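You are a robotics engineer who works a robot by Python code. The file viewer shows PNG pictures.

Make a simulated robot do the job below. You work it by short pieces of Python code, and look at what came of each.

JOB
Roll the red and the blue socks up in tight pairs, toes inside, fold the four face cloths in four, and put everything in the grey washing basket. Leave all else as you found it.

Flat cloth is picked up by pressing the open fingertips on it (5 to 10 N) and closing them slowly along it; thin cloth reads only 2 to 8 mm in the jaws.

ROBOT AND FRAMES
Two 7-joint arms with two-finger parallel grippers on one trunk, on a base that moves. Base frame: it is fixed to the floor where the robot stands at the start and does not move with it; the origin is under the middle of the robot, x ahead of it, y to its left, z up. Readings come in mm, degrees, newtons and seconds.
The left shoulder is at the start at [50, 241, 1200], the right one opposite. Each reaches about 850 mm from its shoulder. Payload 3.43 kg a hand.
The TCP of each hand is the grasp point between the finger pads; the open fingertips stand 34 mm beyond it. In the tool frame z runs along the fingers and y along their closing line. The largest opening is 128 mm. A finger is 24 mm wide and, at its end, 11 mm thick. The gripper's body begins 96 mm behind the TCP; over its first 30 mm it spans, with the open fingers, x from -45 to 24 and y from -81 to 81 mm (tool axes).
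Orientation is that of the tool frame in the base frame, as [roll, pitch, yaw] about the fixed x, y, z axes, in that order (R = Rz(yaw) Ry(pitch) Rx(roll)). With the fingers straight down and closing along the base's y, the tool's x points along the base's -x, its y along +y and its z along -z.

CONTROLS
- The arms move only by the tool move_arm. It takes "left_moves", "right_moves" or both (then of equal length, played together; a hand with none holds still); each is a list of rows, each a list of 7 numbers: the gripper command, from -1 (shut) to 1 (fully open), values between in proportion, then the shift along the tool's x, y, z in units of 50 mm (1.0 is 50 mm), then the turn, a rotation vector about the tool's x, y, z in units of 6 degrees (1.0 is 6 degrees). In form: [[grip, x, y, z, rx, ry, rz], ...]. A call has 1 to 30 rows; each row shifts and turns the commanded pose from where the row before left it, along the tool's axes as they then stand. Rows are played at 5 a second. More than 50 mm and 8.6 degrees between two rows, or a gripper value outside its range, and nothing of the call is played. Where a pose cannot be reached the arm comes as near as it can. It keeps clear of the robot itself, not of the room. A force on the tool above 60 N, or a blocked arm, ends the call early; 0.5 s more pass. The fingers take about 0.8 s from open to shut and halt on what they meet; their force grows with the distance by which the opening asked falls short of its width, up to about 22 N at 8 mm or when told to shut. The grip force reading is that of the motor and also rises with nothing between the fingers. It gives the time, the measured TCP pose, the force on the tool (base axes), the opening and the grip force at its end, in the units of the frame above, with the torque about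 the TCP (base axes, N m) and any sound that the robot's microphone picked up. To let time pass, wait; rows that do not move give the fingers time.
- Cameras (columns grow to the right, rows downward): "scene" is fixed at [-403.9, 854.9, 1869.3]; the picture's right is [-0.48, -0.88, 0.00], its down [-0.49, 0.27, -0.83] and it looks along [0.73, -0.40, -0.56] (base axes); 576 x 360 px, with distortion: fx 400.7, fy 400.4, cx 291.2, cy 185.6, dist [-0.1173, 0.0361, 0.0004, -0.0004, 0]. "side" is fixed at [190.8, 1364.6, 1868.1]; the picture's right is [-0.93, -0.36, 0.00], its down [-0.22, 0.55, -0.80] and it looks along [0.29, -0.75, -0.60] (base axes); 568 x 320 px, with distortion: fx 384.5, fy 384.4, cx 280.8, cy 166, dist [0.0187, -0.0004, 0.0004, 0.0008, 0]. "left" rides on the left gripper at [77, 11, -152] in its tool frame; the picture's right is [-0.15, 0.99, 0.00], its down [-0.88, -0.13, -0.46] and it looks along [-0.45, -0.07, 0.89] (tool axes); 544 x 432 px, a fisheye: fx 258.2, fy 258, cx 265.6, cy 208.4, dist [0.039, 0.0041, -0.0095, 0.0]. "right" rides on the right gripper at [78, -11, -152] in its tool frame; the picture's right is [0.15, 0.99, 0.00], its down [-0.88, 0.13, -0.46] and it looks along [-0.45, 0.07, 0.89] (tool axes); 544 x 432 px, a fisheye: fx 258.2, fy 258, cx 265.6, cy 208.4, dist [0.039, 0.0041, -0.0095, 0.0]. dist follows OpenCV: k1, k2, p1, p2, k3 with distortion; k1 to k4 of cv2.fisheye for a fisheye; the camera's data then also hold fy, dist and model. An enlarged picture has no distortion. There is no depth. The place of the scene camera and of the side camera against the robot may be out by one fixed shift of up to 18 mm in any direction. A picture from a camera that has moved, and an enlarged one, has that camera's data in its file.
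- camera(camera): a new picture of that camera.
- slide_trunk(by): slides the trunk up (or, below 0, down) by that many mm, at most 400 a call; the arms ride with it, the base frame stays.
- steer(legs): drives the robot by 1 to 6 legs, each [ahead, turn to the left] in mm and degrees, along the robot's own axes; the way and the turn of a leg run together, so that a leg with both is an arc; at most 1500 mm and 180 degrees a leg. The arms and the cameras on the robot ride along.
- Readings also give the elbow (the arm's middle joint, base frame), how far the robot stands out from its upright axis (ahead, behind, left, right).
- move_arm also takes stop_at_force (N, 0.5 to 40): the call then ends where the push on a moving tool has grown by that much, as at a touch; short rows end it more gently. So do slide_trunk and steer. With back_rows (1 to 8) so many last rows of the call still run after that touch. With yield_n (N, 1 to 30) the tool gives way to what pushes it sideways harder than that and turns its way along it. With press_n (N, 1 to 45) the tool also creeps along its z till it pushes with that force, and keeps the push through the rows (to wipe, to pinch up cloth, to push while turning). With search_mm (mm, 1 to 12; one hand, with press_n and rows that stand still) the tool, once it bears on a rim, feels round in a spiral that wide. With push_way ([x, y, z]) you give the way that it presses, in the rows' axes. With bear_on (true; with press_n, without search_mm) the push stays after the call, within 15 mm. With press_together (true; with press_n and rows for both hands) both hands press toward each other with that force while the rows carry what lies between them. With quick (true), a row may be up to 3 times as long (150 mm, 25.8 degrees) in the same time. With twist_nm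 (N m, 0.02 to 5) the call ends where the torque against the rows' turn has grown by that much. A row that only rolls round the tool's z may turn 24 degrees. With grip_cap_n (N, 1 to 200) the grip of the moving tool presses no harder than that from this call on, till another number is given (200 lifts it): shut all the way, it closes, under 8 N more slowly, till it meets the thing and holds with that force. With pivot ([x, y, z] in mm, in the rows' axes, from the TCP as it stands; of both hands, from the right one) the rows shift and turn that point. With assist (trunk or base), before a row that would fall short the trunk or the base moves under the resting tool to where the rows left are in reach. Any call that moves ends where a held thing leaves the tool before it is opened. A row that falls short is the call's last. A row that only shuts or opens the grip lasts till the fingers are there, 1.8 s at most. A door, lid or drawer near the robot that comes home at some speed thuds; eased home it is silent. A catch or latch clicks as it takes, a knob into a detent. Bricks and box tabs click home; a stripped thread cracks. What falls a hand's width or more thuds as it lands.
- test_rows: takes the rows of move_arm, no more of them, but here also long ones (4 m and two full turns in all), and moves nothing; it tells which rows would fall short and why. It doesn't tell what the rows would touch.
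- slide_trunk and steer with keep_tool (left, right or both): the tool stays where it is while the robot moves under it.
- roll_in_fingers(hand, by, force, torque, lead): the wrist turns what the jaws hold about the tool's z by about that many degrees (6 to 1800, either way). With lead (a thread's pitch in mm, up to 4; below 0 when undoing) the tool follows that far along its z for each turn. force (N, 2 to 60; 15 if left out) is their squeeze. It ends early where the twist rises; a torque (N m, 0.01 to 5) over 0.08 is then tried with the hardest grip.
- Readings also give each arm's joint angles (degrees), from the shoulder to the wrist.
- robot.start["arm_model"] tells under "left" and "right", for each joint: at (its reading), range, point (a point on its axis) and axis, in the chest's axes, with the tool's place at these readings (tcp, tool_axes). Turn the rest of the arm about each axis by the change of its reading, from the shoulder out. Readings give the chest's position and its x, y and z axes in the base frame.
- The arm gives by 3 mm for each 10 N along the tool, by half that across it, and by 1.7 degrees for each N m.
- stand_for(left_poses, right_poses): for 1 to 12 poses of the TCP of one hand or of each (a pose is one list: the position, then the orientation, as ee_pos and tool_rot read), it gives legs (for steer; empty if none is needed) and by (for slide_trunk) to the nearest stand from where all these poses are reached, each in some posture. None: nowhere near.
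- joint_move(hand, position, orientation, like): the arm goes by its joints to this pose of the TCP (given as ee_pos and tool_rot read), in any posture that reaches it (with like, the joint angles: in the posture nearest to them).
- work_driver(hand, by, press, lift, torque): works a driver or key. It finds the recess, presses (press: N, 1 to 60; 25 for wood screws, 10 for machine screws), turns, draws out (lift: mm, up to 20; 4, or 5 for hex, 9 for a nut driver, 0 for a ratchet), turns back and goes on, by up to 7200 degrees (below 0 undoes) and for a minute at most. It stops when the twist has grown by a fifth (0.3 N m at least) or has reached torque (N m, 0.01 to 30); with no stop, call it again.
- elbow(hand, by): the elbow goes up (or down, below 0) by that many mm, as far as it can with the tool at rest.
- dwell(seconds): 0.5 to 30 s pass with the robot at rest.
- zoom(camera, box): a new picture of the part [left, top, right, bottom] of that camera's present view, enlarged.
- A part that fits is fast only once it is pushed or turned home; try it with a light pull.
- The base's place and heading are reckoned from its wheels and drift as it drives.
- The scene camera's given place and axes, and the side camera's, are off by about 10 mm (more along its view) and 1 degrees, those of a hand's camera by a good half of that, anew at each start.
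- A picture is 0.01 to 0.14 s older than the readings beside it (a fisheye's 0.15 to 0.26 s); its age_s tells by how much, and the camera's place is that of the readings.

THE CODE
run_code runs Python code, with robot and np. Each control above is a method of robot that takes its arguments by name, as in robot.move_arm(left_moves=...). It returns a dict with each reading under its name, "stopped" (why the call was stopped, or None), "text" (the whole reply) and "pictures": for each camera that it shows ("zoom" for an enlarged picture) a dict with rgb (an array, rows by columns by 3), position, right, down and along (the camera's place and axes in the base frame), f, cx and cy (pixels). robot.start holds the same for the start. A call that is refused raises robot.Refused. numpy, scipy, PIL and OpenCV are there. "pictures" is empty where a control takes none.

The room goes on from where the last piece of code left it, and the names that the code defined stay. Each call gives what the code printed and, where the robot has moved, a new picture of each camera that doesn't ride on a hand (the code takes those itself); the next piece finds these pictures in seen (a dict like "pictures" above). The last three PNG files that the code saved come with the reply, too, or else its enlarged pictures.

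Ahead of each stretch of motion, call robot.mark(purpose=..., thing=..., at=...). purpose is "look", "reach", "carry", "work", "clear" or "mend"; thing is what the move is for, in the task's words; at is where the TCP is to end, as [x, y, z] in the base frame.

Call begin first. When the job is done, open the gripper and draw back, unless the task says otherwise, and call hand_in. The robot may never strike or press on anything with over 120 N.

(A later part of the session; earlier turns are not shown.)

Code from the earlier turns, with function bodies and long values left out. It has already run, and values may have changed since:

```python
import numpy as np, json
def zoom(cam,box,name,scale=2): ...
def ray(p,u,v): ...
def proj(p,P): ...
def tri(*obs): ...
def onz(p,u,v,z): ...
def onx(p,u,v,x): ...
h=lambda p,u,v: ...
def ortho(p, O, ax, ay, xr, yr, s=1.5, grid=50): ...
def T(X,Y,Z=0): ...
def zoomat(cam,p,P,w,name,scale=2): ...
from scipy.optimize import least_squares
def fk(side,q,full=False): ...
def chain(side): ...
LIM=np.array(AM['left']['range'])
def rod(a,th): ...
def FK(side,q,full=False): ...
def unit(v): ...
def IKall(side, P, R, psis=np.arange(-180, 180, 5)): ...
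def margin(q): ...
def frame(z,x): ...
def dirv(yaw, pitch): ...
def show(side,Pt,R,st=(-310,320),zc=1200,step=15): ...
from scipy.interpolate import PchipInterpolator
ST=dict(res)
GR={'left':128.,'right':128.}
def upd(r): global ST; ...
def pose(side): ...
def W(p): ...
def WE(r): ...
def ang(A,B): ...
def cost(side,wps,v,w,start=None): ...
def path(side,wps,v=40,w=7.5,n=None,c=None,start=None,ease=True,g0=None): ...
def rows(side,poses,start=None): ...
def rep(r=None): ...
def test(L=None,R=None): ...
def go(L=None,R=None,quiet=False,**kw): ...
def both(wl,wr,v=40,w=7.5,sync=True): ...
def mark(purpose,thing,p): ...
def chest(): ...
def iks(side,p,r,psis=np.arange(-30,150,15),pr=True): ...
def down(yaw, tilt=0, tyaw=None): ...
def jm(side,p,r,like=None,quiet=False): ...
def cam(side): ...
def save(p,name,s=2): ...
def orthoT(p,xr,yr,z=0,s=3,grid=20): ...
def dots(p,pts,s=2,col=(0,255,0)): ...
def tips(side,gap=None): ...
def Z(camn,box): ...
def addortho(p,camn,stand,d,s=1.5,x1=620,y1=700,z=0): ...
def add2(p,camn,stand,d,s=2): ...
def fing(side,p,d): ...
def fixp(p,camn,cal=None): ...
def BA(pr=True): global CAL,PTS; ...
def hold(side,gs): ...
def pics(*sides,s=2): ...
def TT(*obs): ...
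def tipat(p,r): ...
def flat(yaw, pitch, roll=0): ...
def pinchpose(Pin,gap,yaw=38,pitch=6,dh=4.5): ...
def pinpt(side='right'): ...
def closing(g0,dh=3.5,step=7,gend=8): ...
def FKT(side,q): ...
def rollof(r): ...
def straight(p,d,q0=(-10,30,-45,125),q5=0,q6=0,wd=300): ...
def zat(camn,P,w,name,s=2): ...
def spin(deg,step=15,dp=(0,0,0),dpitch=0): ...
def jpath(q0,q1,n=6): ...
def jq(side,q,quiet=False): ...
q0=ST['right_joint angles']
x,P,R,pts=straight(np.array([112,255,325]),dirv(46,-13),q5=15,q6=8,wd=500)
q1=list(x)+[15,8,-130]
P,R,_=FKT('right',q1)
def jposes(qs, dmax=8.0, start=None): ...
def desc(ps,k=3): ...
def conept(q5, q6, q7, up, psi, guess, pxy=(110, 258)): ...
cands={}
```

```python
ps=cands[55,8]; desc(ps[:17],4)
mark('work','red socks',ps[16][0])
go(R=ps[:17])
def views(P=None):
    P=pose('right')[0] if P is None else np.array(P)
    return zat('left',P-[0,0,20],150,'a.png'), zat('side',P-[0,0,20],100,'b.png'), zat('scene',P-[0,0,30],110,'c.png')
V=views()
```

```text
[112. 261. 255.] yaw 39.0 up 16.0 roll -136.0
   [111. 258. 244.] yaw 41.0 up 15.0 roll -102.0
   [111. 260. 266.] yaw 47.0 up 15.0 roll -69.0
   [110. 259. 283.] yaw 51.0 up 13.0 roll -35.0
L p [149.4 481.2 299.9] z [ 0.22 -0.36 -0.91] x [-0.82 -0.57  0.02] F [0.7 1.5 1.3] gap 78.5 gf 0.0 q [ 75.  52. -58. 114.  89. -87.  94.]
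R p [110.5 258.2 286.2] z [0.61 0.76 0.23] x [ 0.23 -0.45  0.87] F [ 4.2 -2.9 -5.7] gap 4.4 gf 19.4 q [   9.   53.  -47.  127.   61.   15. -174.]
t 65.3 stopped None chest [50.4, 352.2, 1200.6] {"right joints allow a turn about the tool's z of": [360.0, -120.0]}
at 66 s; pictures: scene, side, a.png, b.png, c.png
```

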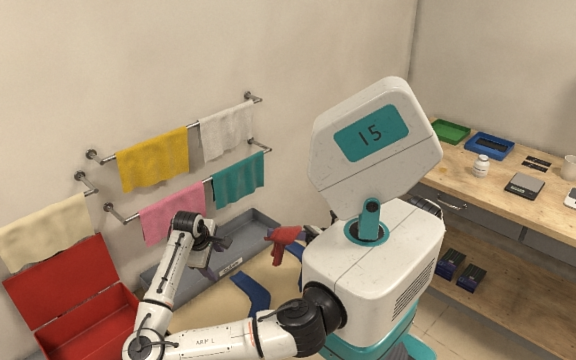

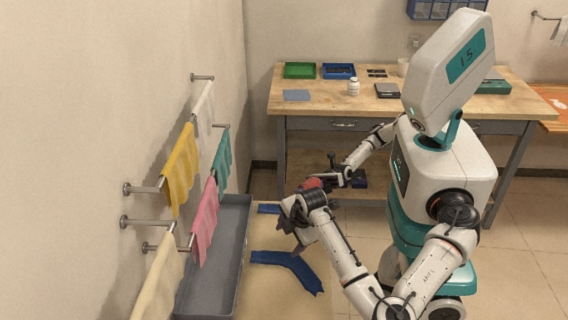

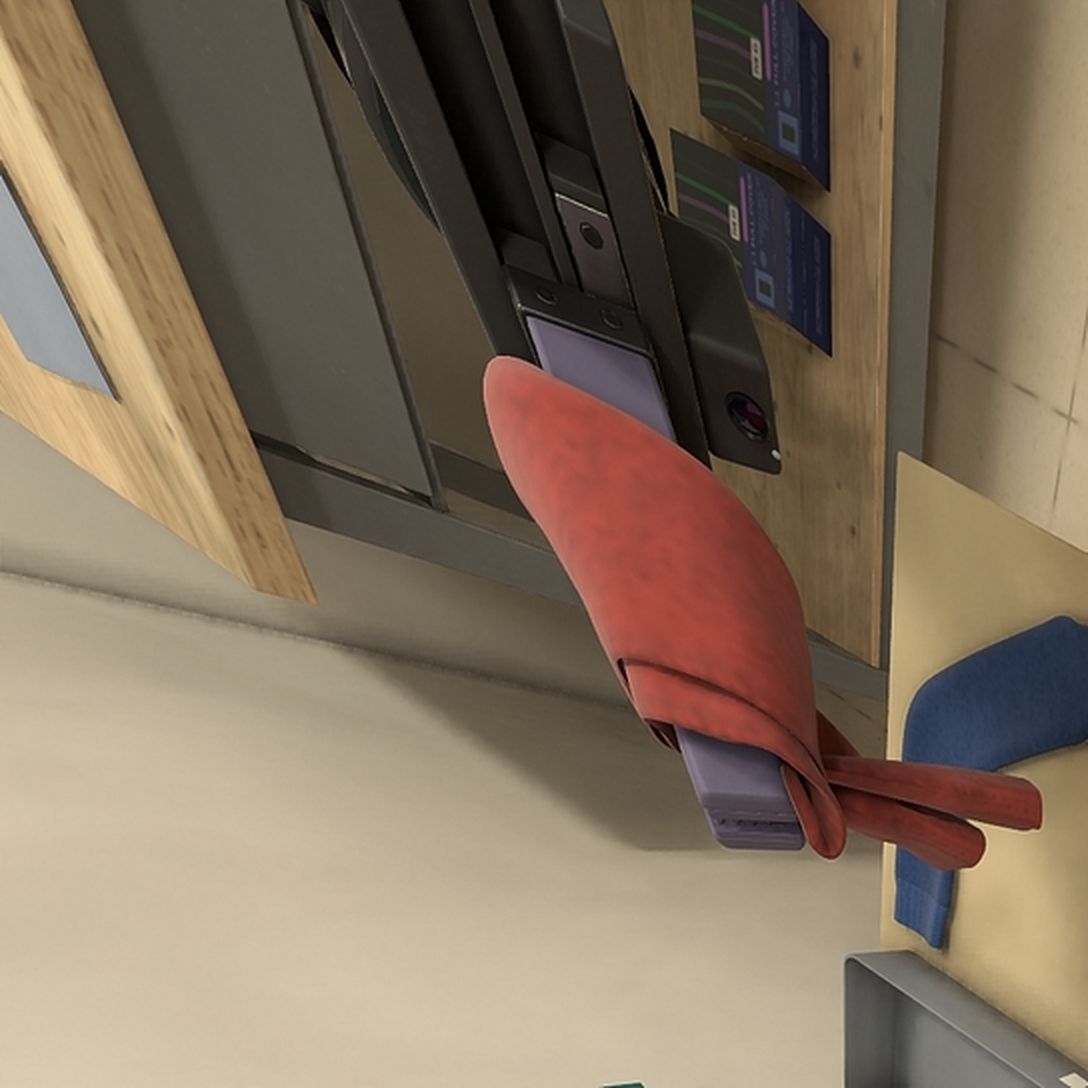

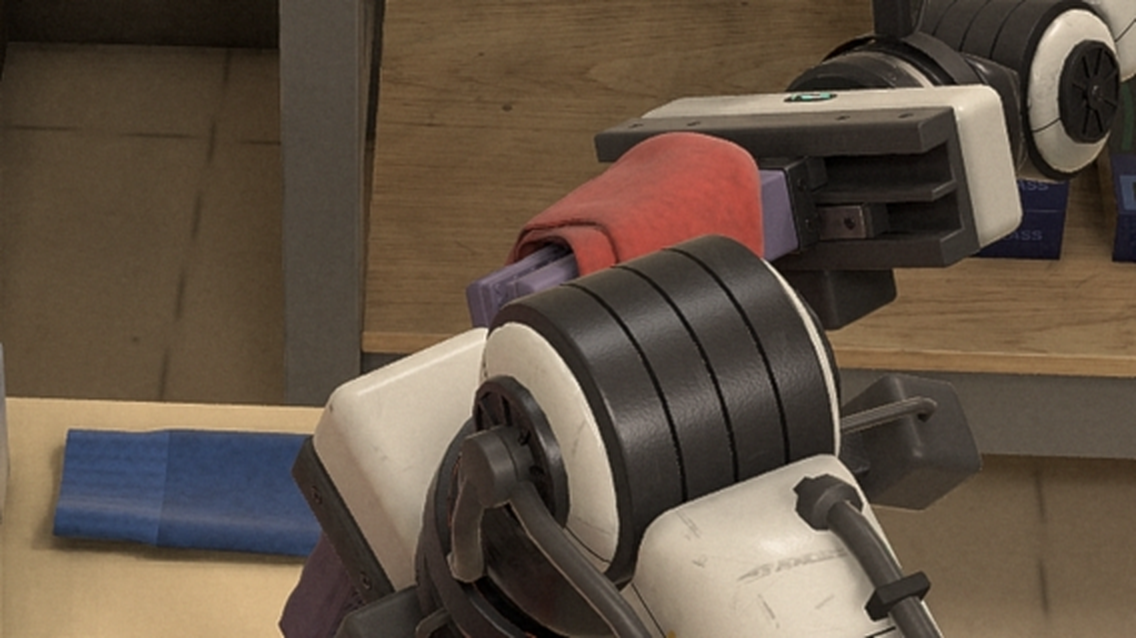

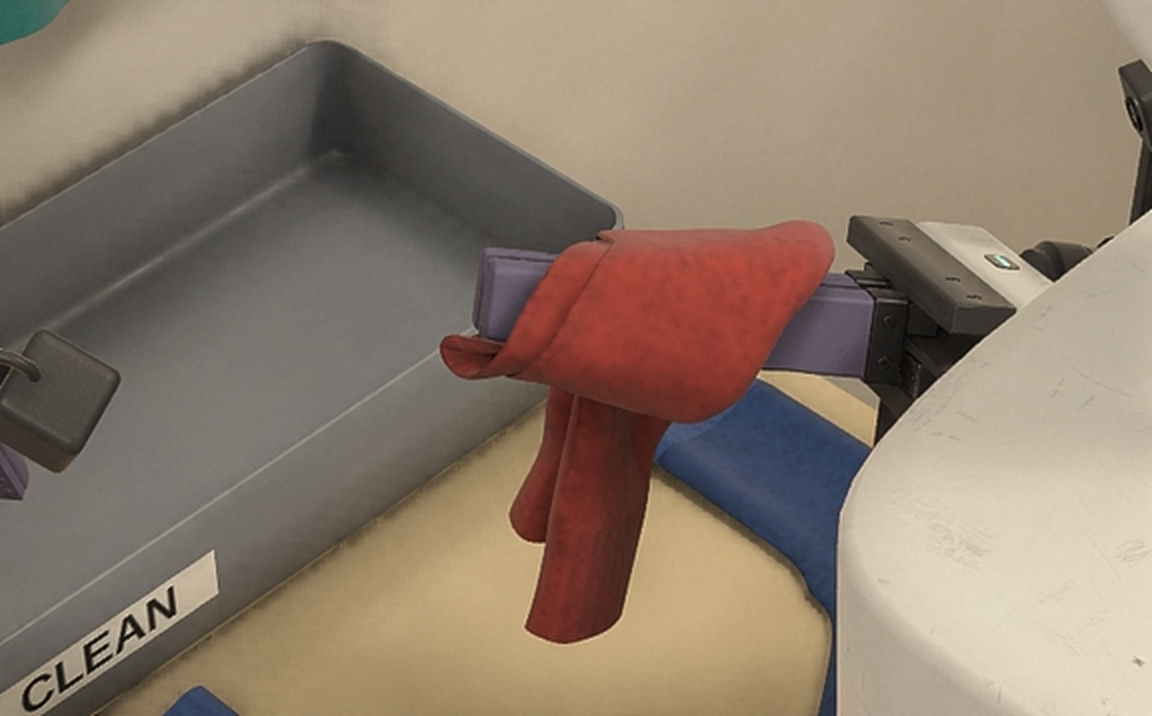

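```python
zr=fixp(Z('right',[170,100,380,310]),'right'); save(zr,'a.png')
def intool(side,P):
    p,r=pose(side); return (r.T@(np.array(P)-p)).round(0)
for nm,o in {'cuffB':((V[0],1041,803),(V[2],570,642)),'cuffA':((V[0],984,850),(V[2],530,540)),'heel':((V[0],500,358),(V[2],825,232)),'toe':((V[0],832,857),(V[2],442,352))}.items():
    P,e=TT(*o); print(nm,P,e,intool('right',P))
```

```text
cuffB [113.1 268.8 140.8] [1.3, 1.3] [-130.   62.  -24.]
cuffA [141.9 258.  161.6] [2.5, 2.5] [-101.   79.   -9.]
heel [ 60.8 201.1 296.9] [3.8, 3.8] [ 23. -15. -71.]
toe [132.7 298.7 276.3] [2.3, 2.3] [-22.   2.  42.]
at 66 s; pictures: a.png
```

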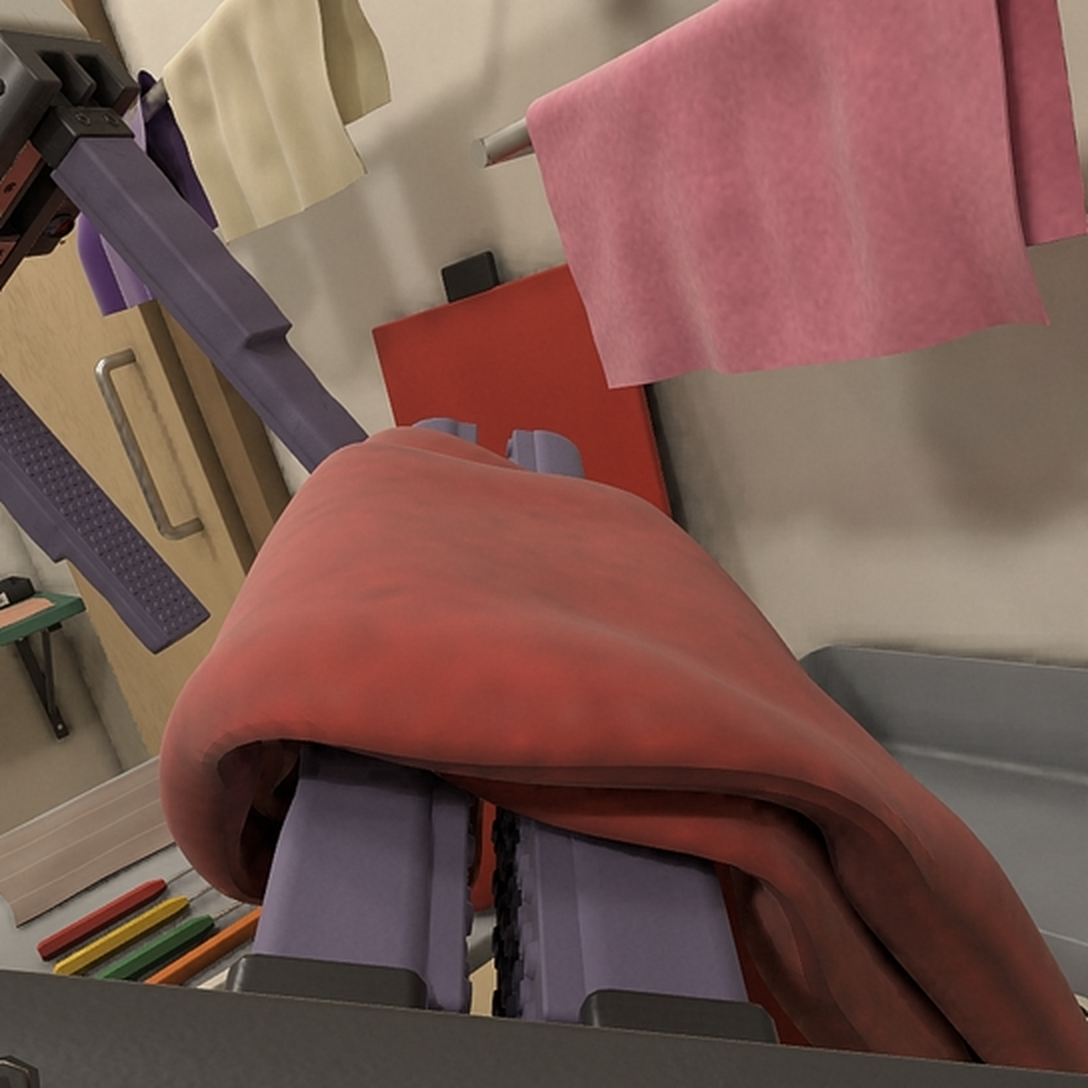

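```python
q0=ST['right_joint angles']; cands={}
for psi in (62,68,74):
  for b in (5,9):
    qs=[q0]
    for q5,q7,up in ((20,-170,8),(-30,-169,4),(-75,-169,1),(-120,-169,0),(-159,-169,0)):
        qs.append(conept(q5,b if q5<0 else (b+15)/2,q7,up,psi,qs[-1]))
    ps=jposes(qs); Pz=np.array([p[0] for p in ps]); cands[psi,b]=ps
    print(psi,b,len(ps),Pz.min(0).round(0),Pz.max(0).round(0),round(rollof(ps[-1][1])),robot.test_rows(right_moves=rows('right',ps[:30]))['text'][:150])
desc(cands[68,5],3)
```

```text
62 5 27 [109. 257. 249.] [111. 259. 275.] -169 every row is in reach
62 9 28 [106. 256. 236.] [116. 261. 293.] -166 every row is in reach
68 5 28 [109. 257. 284.] [112. 259. 304.] -161 every row is in reach
68 9 29 [108. 258. 269.] [124. 266. 333.] -157 every row is in reach
74 5 29 [109. 257. 296.] [120. 264. 360.] -151 every row is in reach
74 9 30 [107. 256. 292.] [133. 271. 394.] -147 every row is in reach
   [109. 259. 286.] yaw 56.0 up 11.0 roll -3.0
   [110. 258. 284.] yaw 59.0 up 7.0 roll 22.0
   [112. 257. 293.] yaw 59.0 up 5.0 roll 46.0
   [110. 258. 304.] yaw 60.0 up 4.0 roll 70.0
   [109. 259. 301.] yaw 60.0 up 2.0 roll 94.0
   [110. 258. 297.] yaw 59.0 up 1.0 roll 119.0
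   [109. 259. 297.] yaw 58.0 up 0.0 roll 143.0
   [111. 258. 298.] yaw 57.0 up -0.0 roll 167.0
   [110. 258. 293.] yaw 56.0 up -0.0 roll -169.0
at 66 s; pictures: scene, side
```

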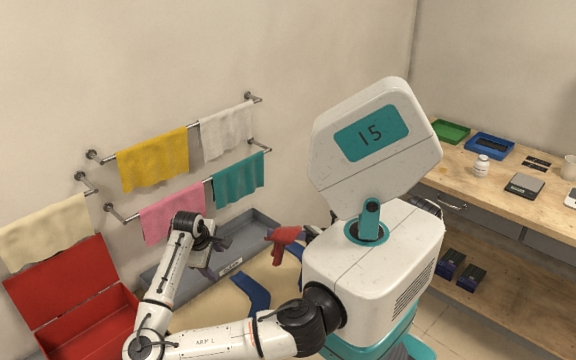

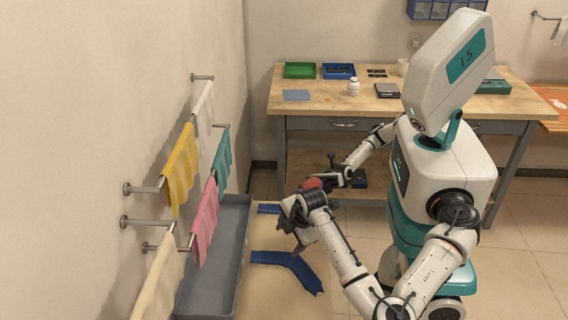

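```python
ps=cands[68,5]
mark('work','red socks',ps[14][0])
go(R=ps[:15]); V=views()
```

```text
L p [149.6 481.2 300. ] z [ 0.22 -0.36 -0.91] x [-0.82 -0.57  0.02] F [-0.5  1.5  1.2] gap 78.5 gf 0.1 q [ 75.  52. -58. 114.  89. -87.  94.]
R p [108.2 258.9 301. ] z [0.51 0.86 0.04] x [-0.86  0.51 -0.08] F [ 4.7 -2.1 -5.6] gap 4.1 gf 19.0 q [  14.   57.  -39.  131.  -70.    6. -151.]
t 69.2 stopped None chest [50.5, 352.2, 1200.1] {"right joints allow a turn about the tool's z of": [360.0, -30.0]}
at 70 s; pictures: scene, side, a.png, b.png, c.png
```

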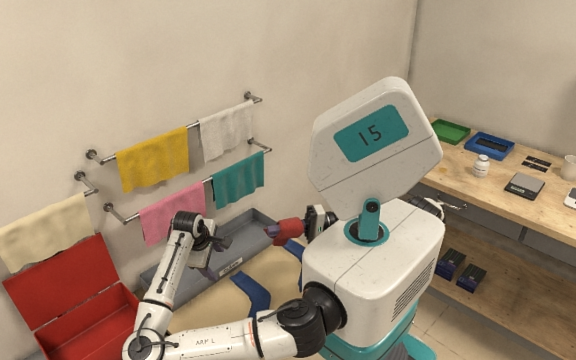

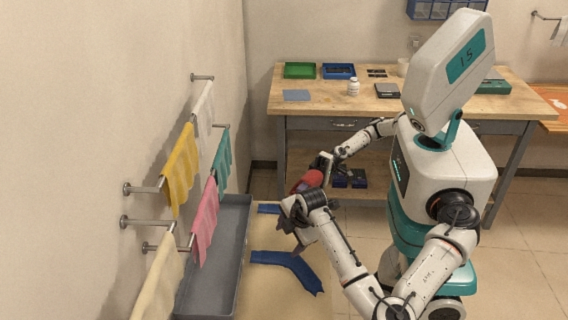

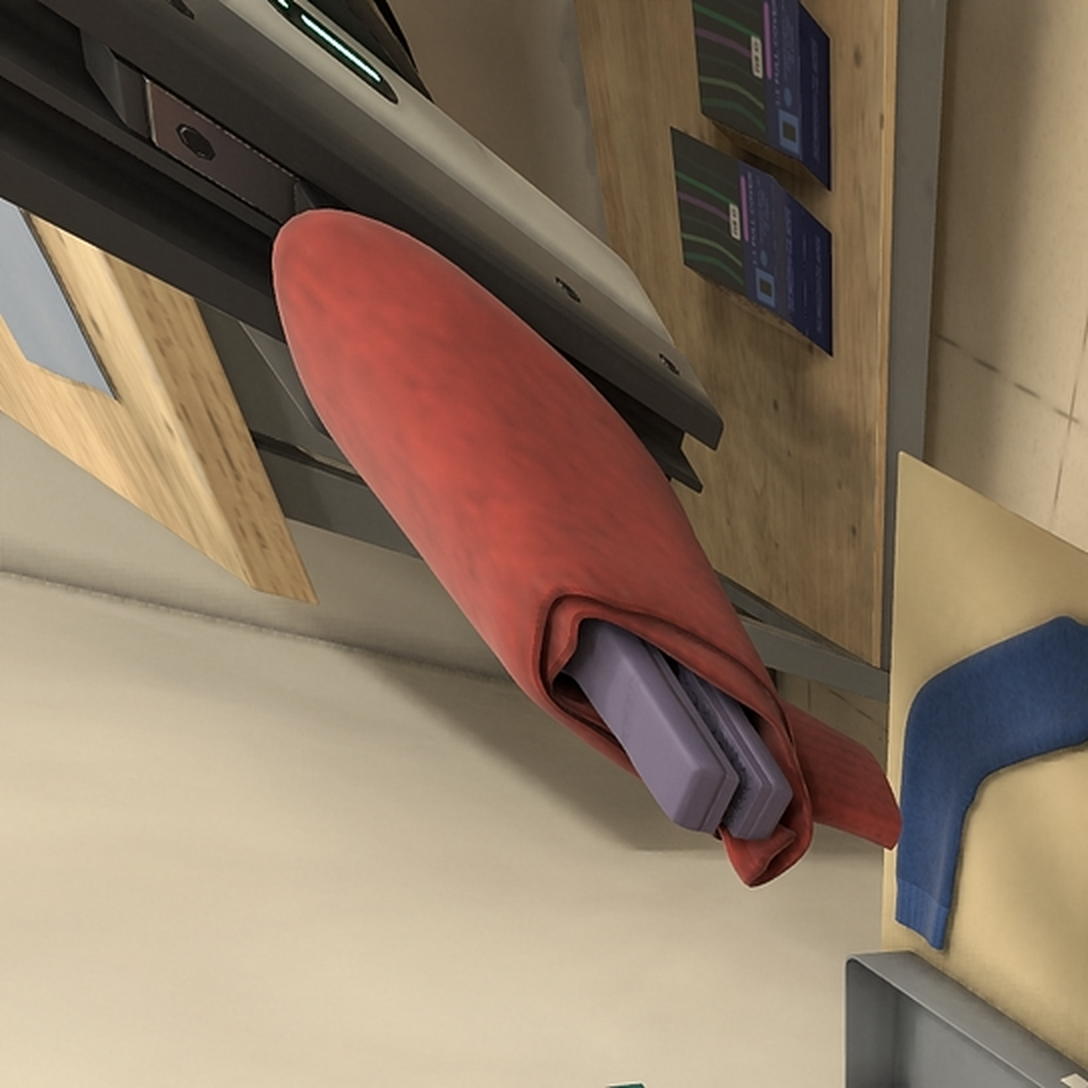

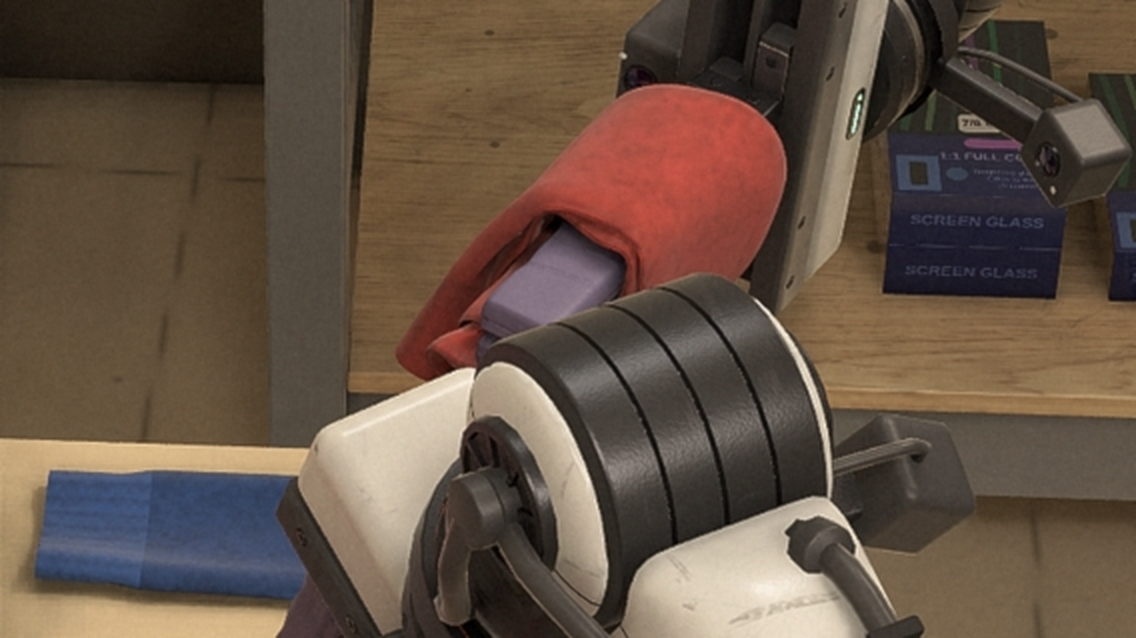

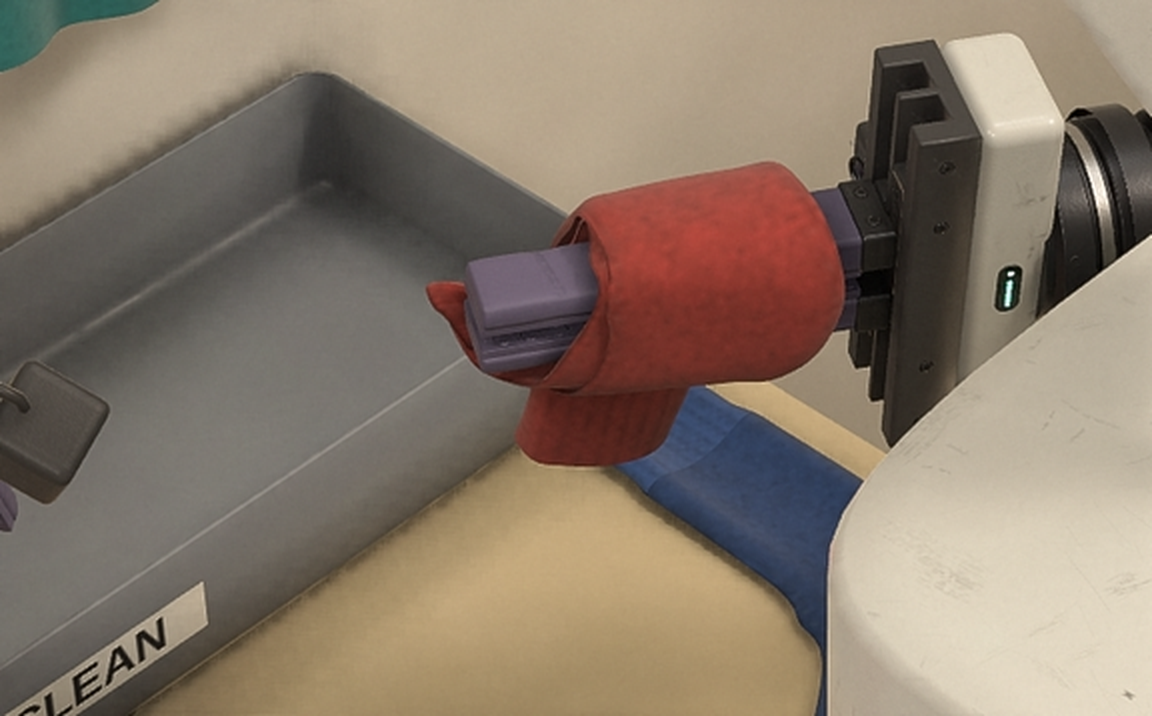

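```python
zr=fixp(Z('right',[130,60,430,360]),'right'); save(zr,'a.png')
save(cam('right'),'b.png')
p,r=pose('right'); a_=r[:,2]; rt_=unit(np.cross(a_,[0,0,1])); up_=np.cross(rt_,a_)
def lane(P): d=np.array(P)-p; return np.array([34-d@a_,d@rt_,d@up_]).round(0)
for nm,o in {'cuffB':((V[0],893,848),(V[2],517,450)),'toe':((V[0],755,885),(V[2],428,290),(V[1],398,358)),'heel':((V[0],310,210),(V[2],790,170),(V[1],690,88))}.items():
    P,e=TT(*o); print(nm,P,e,'lane,right,up',lane(P))
```

```text
cuffB [145.8 253.3 211.1] [3.4, 3.4] lane,right,up [ 23.  35. -90.]
toe [156.5 276.4 285.1] [4.3, 1.7, 3.2] lane,right,up [ -5.  33. -17.]
heel [ 65.7 203.8 328.4] [15.4, 7.4, 9.2] lane,right,up [102.  -9.  30.]
at 70 s; pictures: a.png, b.png
```

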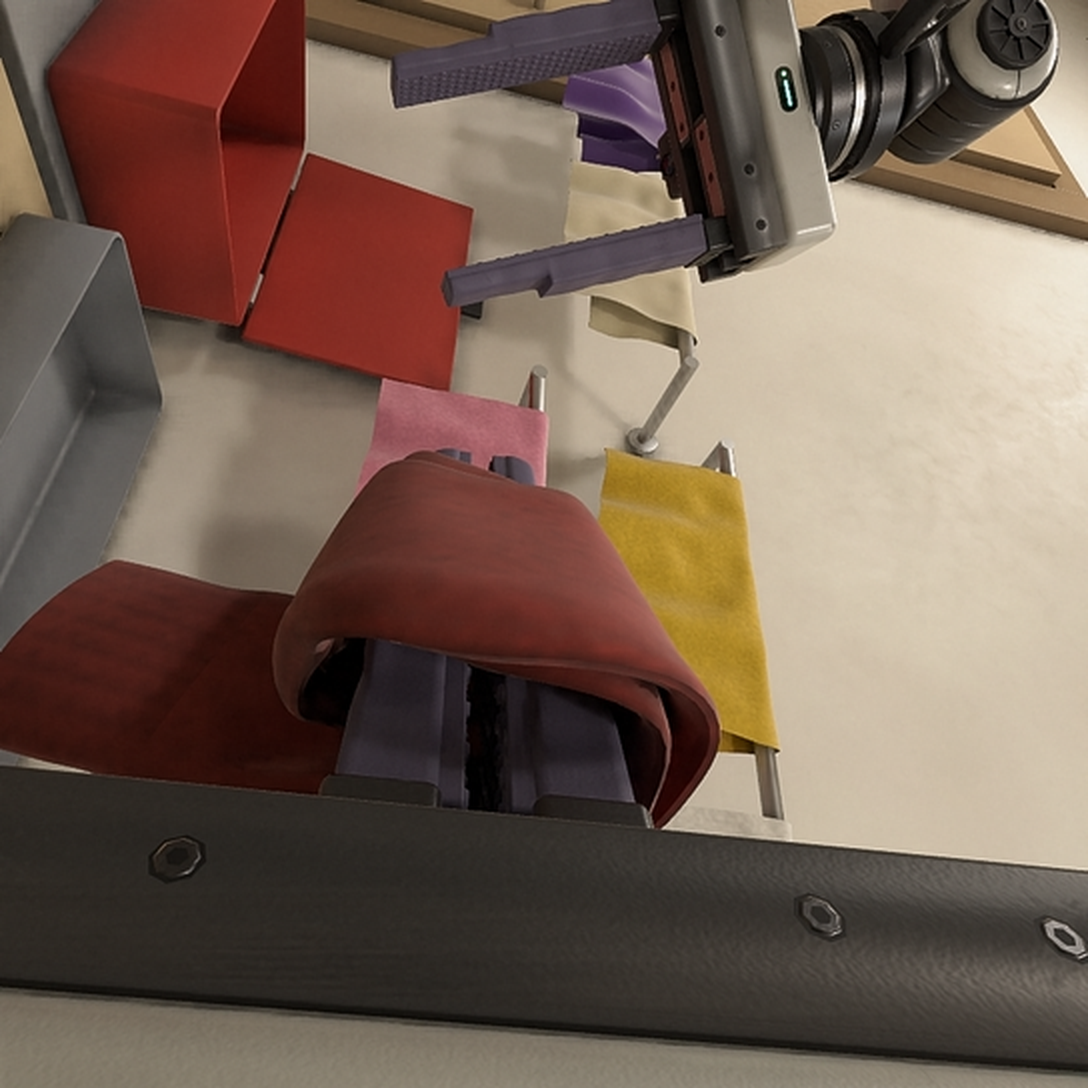

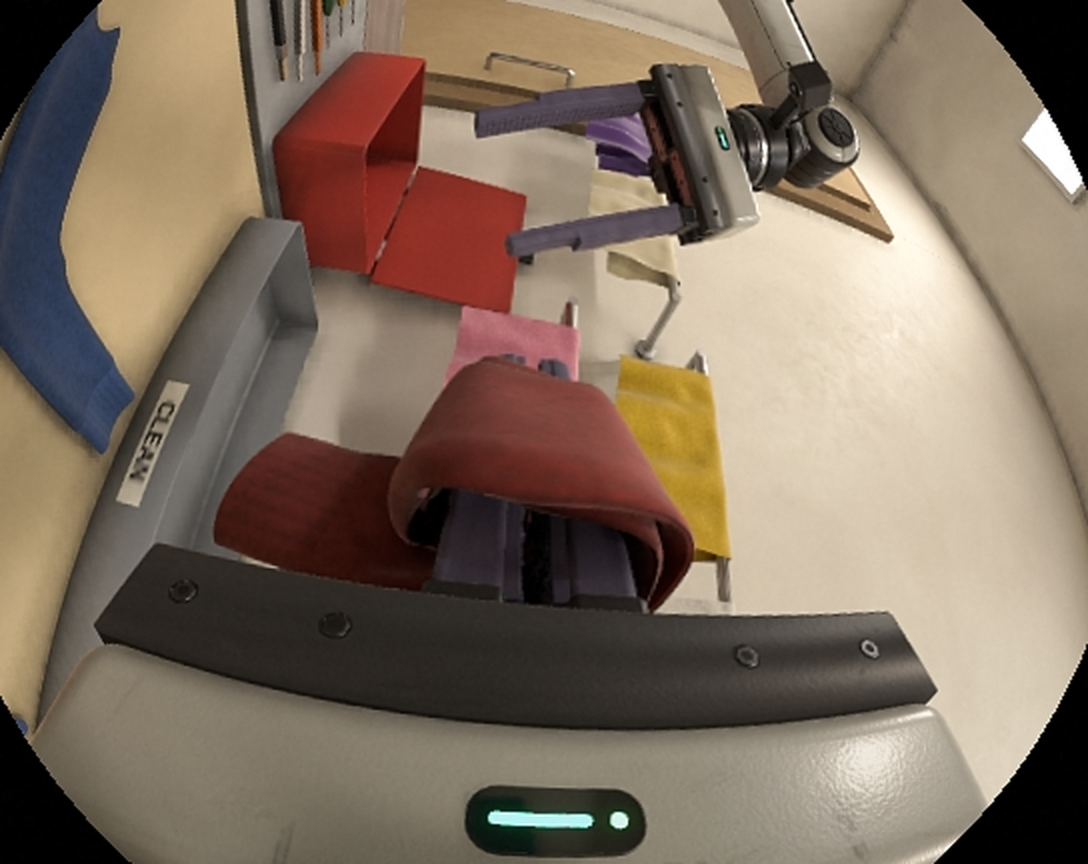

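```python
def atlane(l,right=0,up=0): return p+a_*(34-l)+rt_*right+up_*up
rL=frame(-up_,-a_); pL=atlane(52,5,12); print(pL)
iks('left',pL,rL,[45,60,75,90,105])
rB=down(90,40,0)
iks('left',[425,520,45],rB,[0,15,30,45,60,75,90,105,120])
Lp=path('left',[(atlane(40,-45,105),rL,84),(atlane(52,5,85),rL,84),(pL,rL,84)],v=30)
test(L=Lp)
```

```text
[103.2  240.49 312.33]
left [103.2  240.49 312.33]
    90 [  92.   -4.  -73.   79.   87. -109.  143.] elb [ 46. 516. 461.] m 6
    90 [ 92.  -4. -73.  79. -93. 109. -37.] elb [ 46. 516. 461.] m 6
    105 [101.  -3. -84.  79.  99. -99. 142.] elb [ 42. 525. 506.] m 16
    105 [101.  -3. -84.  79. -81.  99. -38.] elb [ 42. 525. 506.] m 16
left [425 520  45]
    0 [ 46.  -4.  -2.  45.  -4. -51.  95.] elb [-26. 539. 243.] m 19
    15 [ 46.   2. -16.  45.   5. -51. 102.] elb [-23. 564. 245.] m 25
    30 [ 49.   7. -30.  45.  14. -50. 110.] elb [-18. 588. 254.] m 30
    45 [ 52.  12. -44.  45.  23. -48. 117.] elb [-11. 608. 268.] m 35
    45 [  52.   12.  -44.   45. -157.   48.  -63.] elb [-11. 608. 268.] m 7
    60 [ 57.  15. -59.  45.  32. -45. 124.] elb [ -2. 624. 286.] m 38
    60 [  57.   15.  -59.   45. -148.   45.  -56.] elb [ -2. 624. 286.] m 16
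    75 [ 62.  17. -75.  45.  41. -42. 131.] elb [  7. 633. 308.] m 40
    75 [  62.   17.  -75.   45. -139.   42.  -49.] elb [  7. 633. 308.] m 25
    90 [ 68.  18. -90.  45.  50. -38. 137.] elb [ 17. 636. 331.] m 35
    90 [  68.   18.  -90.   45. -130.   38.  -43.] elb [ 17. 636. 331.] m 34
    105 [  74.   17. -106.   45.   59.  -33.  143.] elb [ 26. 633. 355.] m 29
    105 [  74.   17. -106.   45. -121.   33.  -37.] elb [ 26. 633. 355.] m 40
    120 [  79.   15. -122.   45.   68.  -28.  148.] elb [ 35. 623. 377.] m 24
    120 [  79.   15. -122.   45. -112.   28.  -32.] elb [ 35. 623. 377.] m 25
test 14 rows: every row is in reach
at 70 s; pictures: scene, side
```

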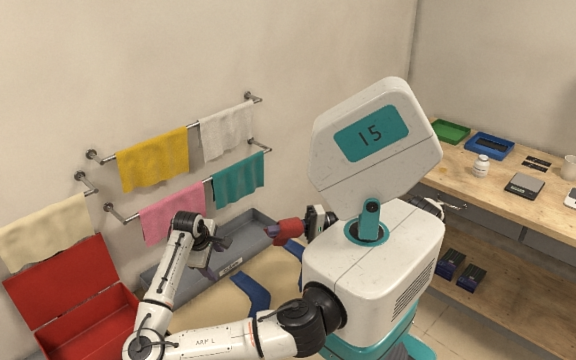

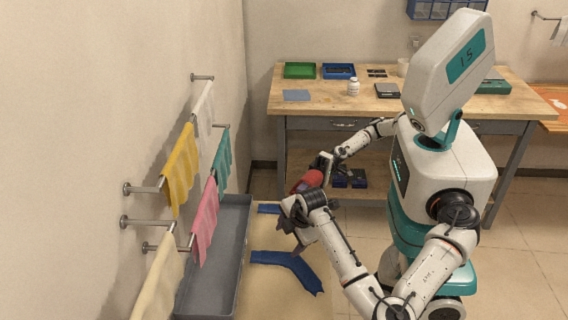

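```python
Lp=path('left',[(atlane(-60,4,16),rL,94),(atlane(0,6,12),rL,94),(atlane(54,6,12),rL,94)],v=26)
test(L=Lp)
mark('reach','red socks',atlane(54,6,12))
go(L=Lp)
save(fixp(Z('left',[160,70,380,290]),'left'),'a.png'); save(Z('right',[130,60,430,360]),'b.png'); zat('scene',p-[0,0,10],110,'c.png');
```

```text
test 11 rows: every row is in reach
L p [102.8 237.4 312.6] z [ 0.02  0.03 -1.  ] x [-0.51 -0.86 -0.04] F [ 0.2 -0.1  0.1] gap 94.5 gf 0.0 q [  98.   -4.  -81.   79.   95. -102.  142.]
R p [108.7 258.8 300.7] z [0.51 0.86 0.04] x [-0.86  0.51 -0.07] F [ 2.1 -2.4 -4.6] gap 4.1 gf 19.2 q [  13.   57.  -38.  130.  -71.    7. -151.]
t 72.4 stopped None chest [50.4, 352.1, 1200.6] {"left joints allow a turn about the tool's z of": [310.0, -30.0]}
at 72 s; pictures: scene, side, a.png, b.png, c.png
```

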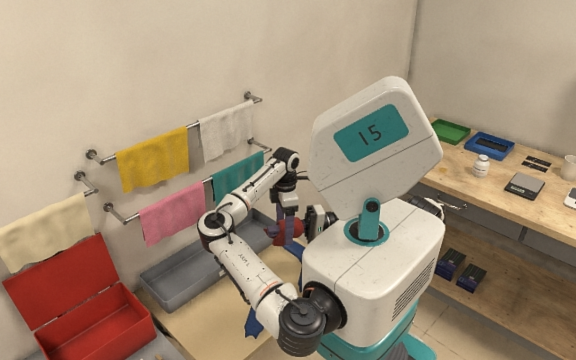

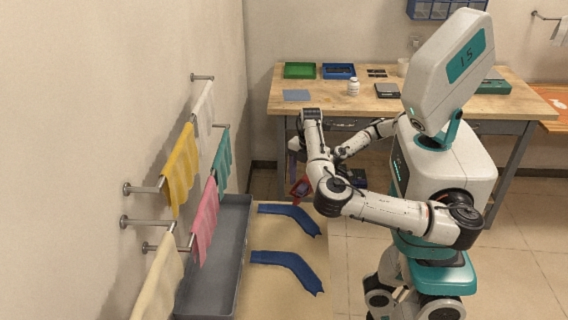

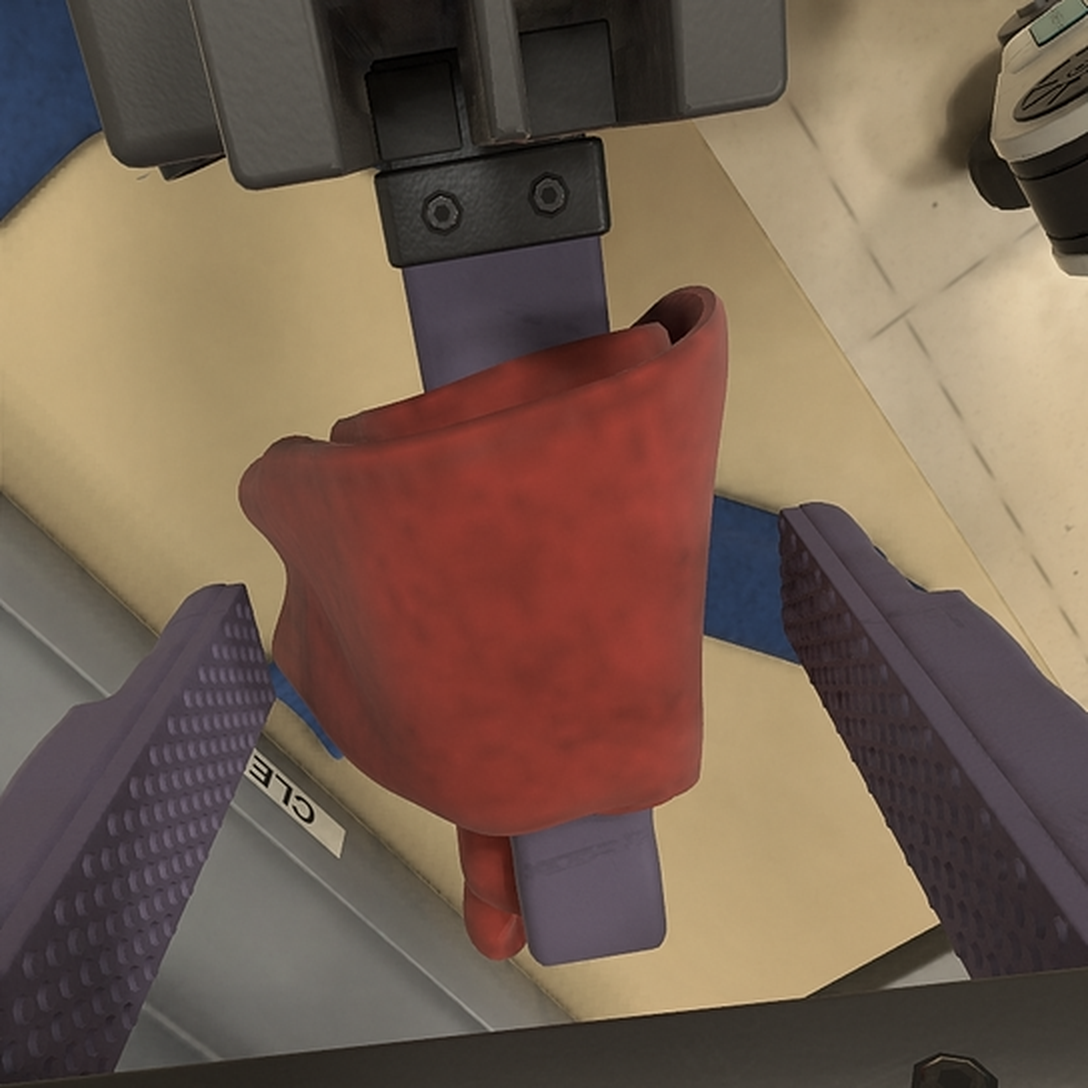

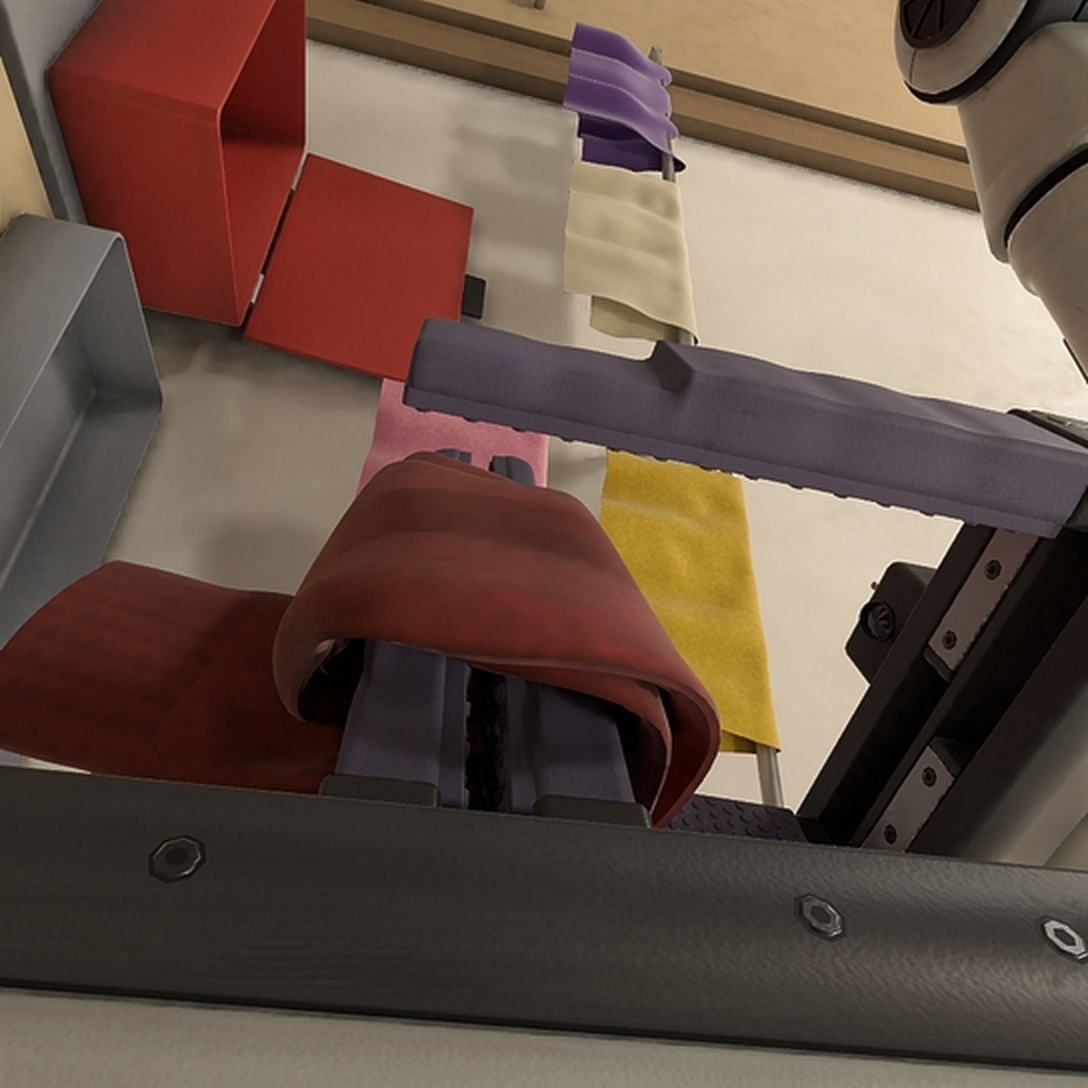

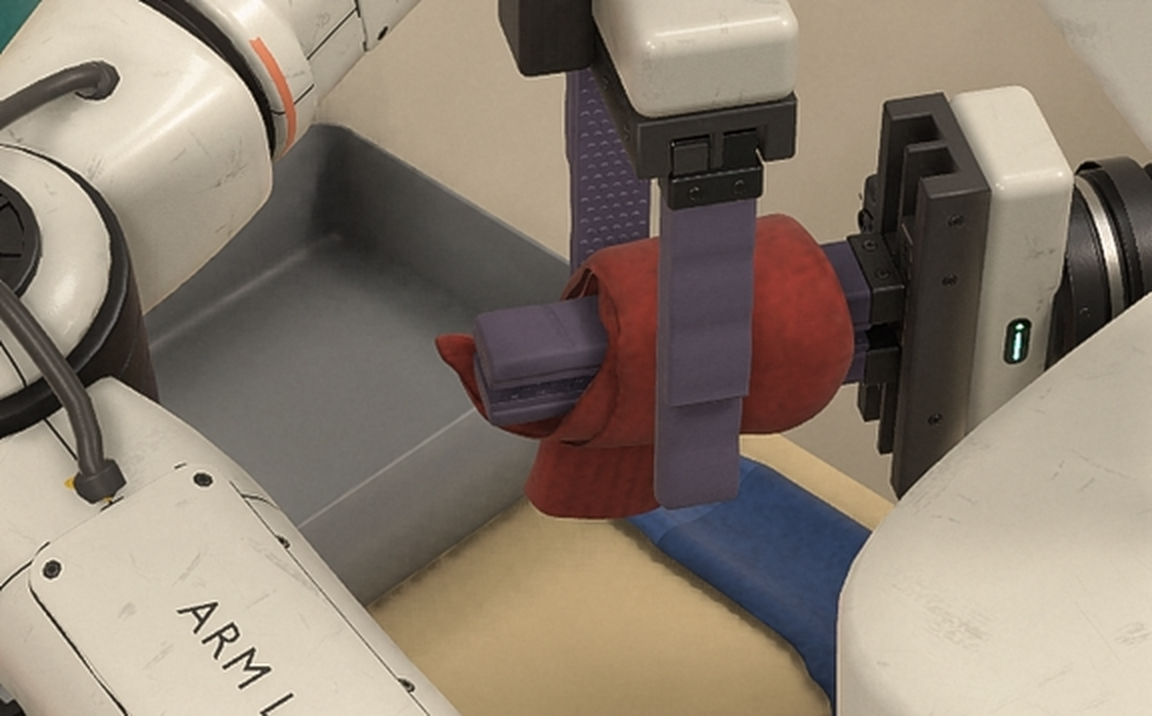

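```python
pl,rl=pose('left')
mark('work','red socks',pl+a_*28)
Lp=[(pl-rt_*2*min(1,i/3),rl,g) for i,g in enumerate([80,66,54,46,42,42],1)]
Lp+=[(pl-rt_*2+a_*d,rl,42) for d in (4,10,16,22,28,28)]
go(L=Lp,grip_cap_n=3)
def v3(P=None):
    save(fixp(Z('left',[160,70,380,290]),'left'),'a.png'); save(Z('right',[130,60,430,360]),'b.png'); zat('scene',pose('left')[0]-[0,0,20],110,'c.png')
v3()
```

```text
L p [114.7 263.1 314. ] z [ 0.02  0.03 -1.  ] x [-0.51 -0.86 -0.03] F [-2.5 -1.1  1. ] gap 41.5 gf 3.3 q [  98.    1.  -80.   81.   95. -102.  141.]
R p [109.2 259.  300.8] z [0.51 0.86 0.04] x [-0.86  0.51 -0.07] F [ 6.2 -0.9 -4.1] gap 4.1 gf 19.1 q [  13.   57.  -38.  130.  -71.    7. -151.]
t 82.2 stopped stopped in row 12 (left hand): the held thing left the tool; the commanded pose is now the measured one chest [50.4, 352.2, 1200.6] {"left joints allow a turn about the tool's z of": [310.0, -30.0], 'stopped in row 12 (left hand)': 'the held thing left the tool; the commanded pose is now the measured one'}
at 82 s; pictures: scene, side, a.png, b.png, c.png
```

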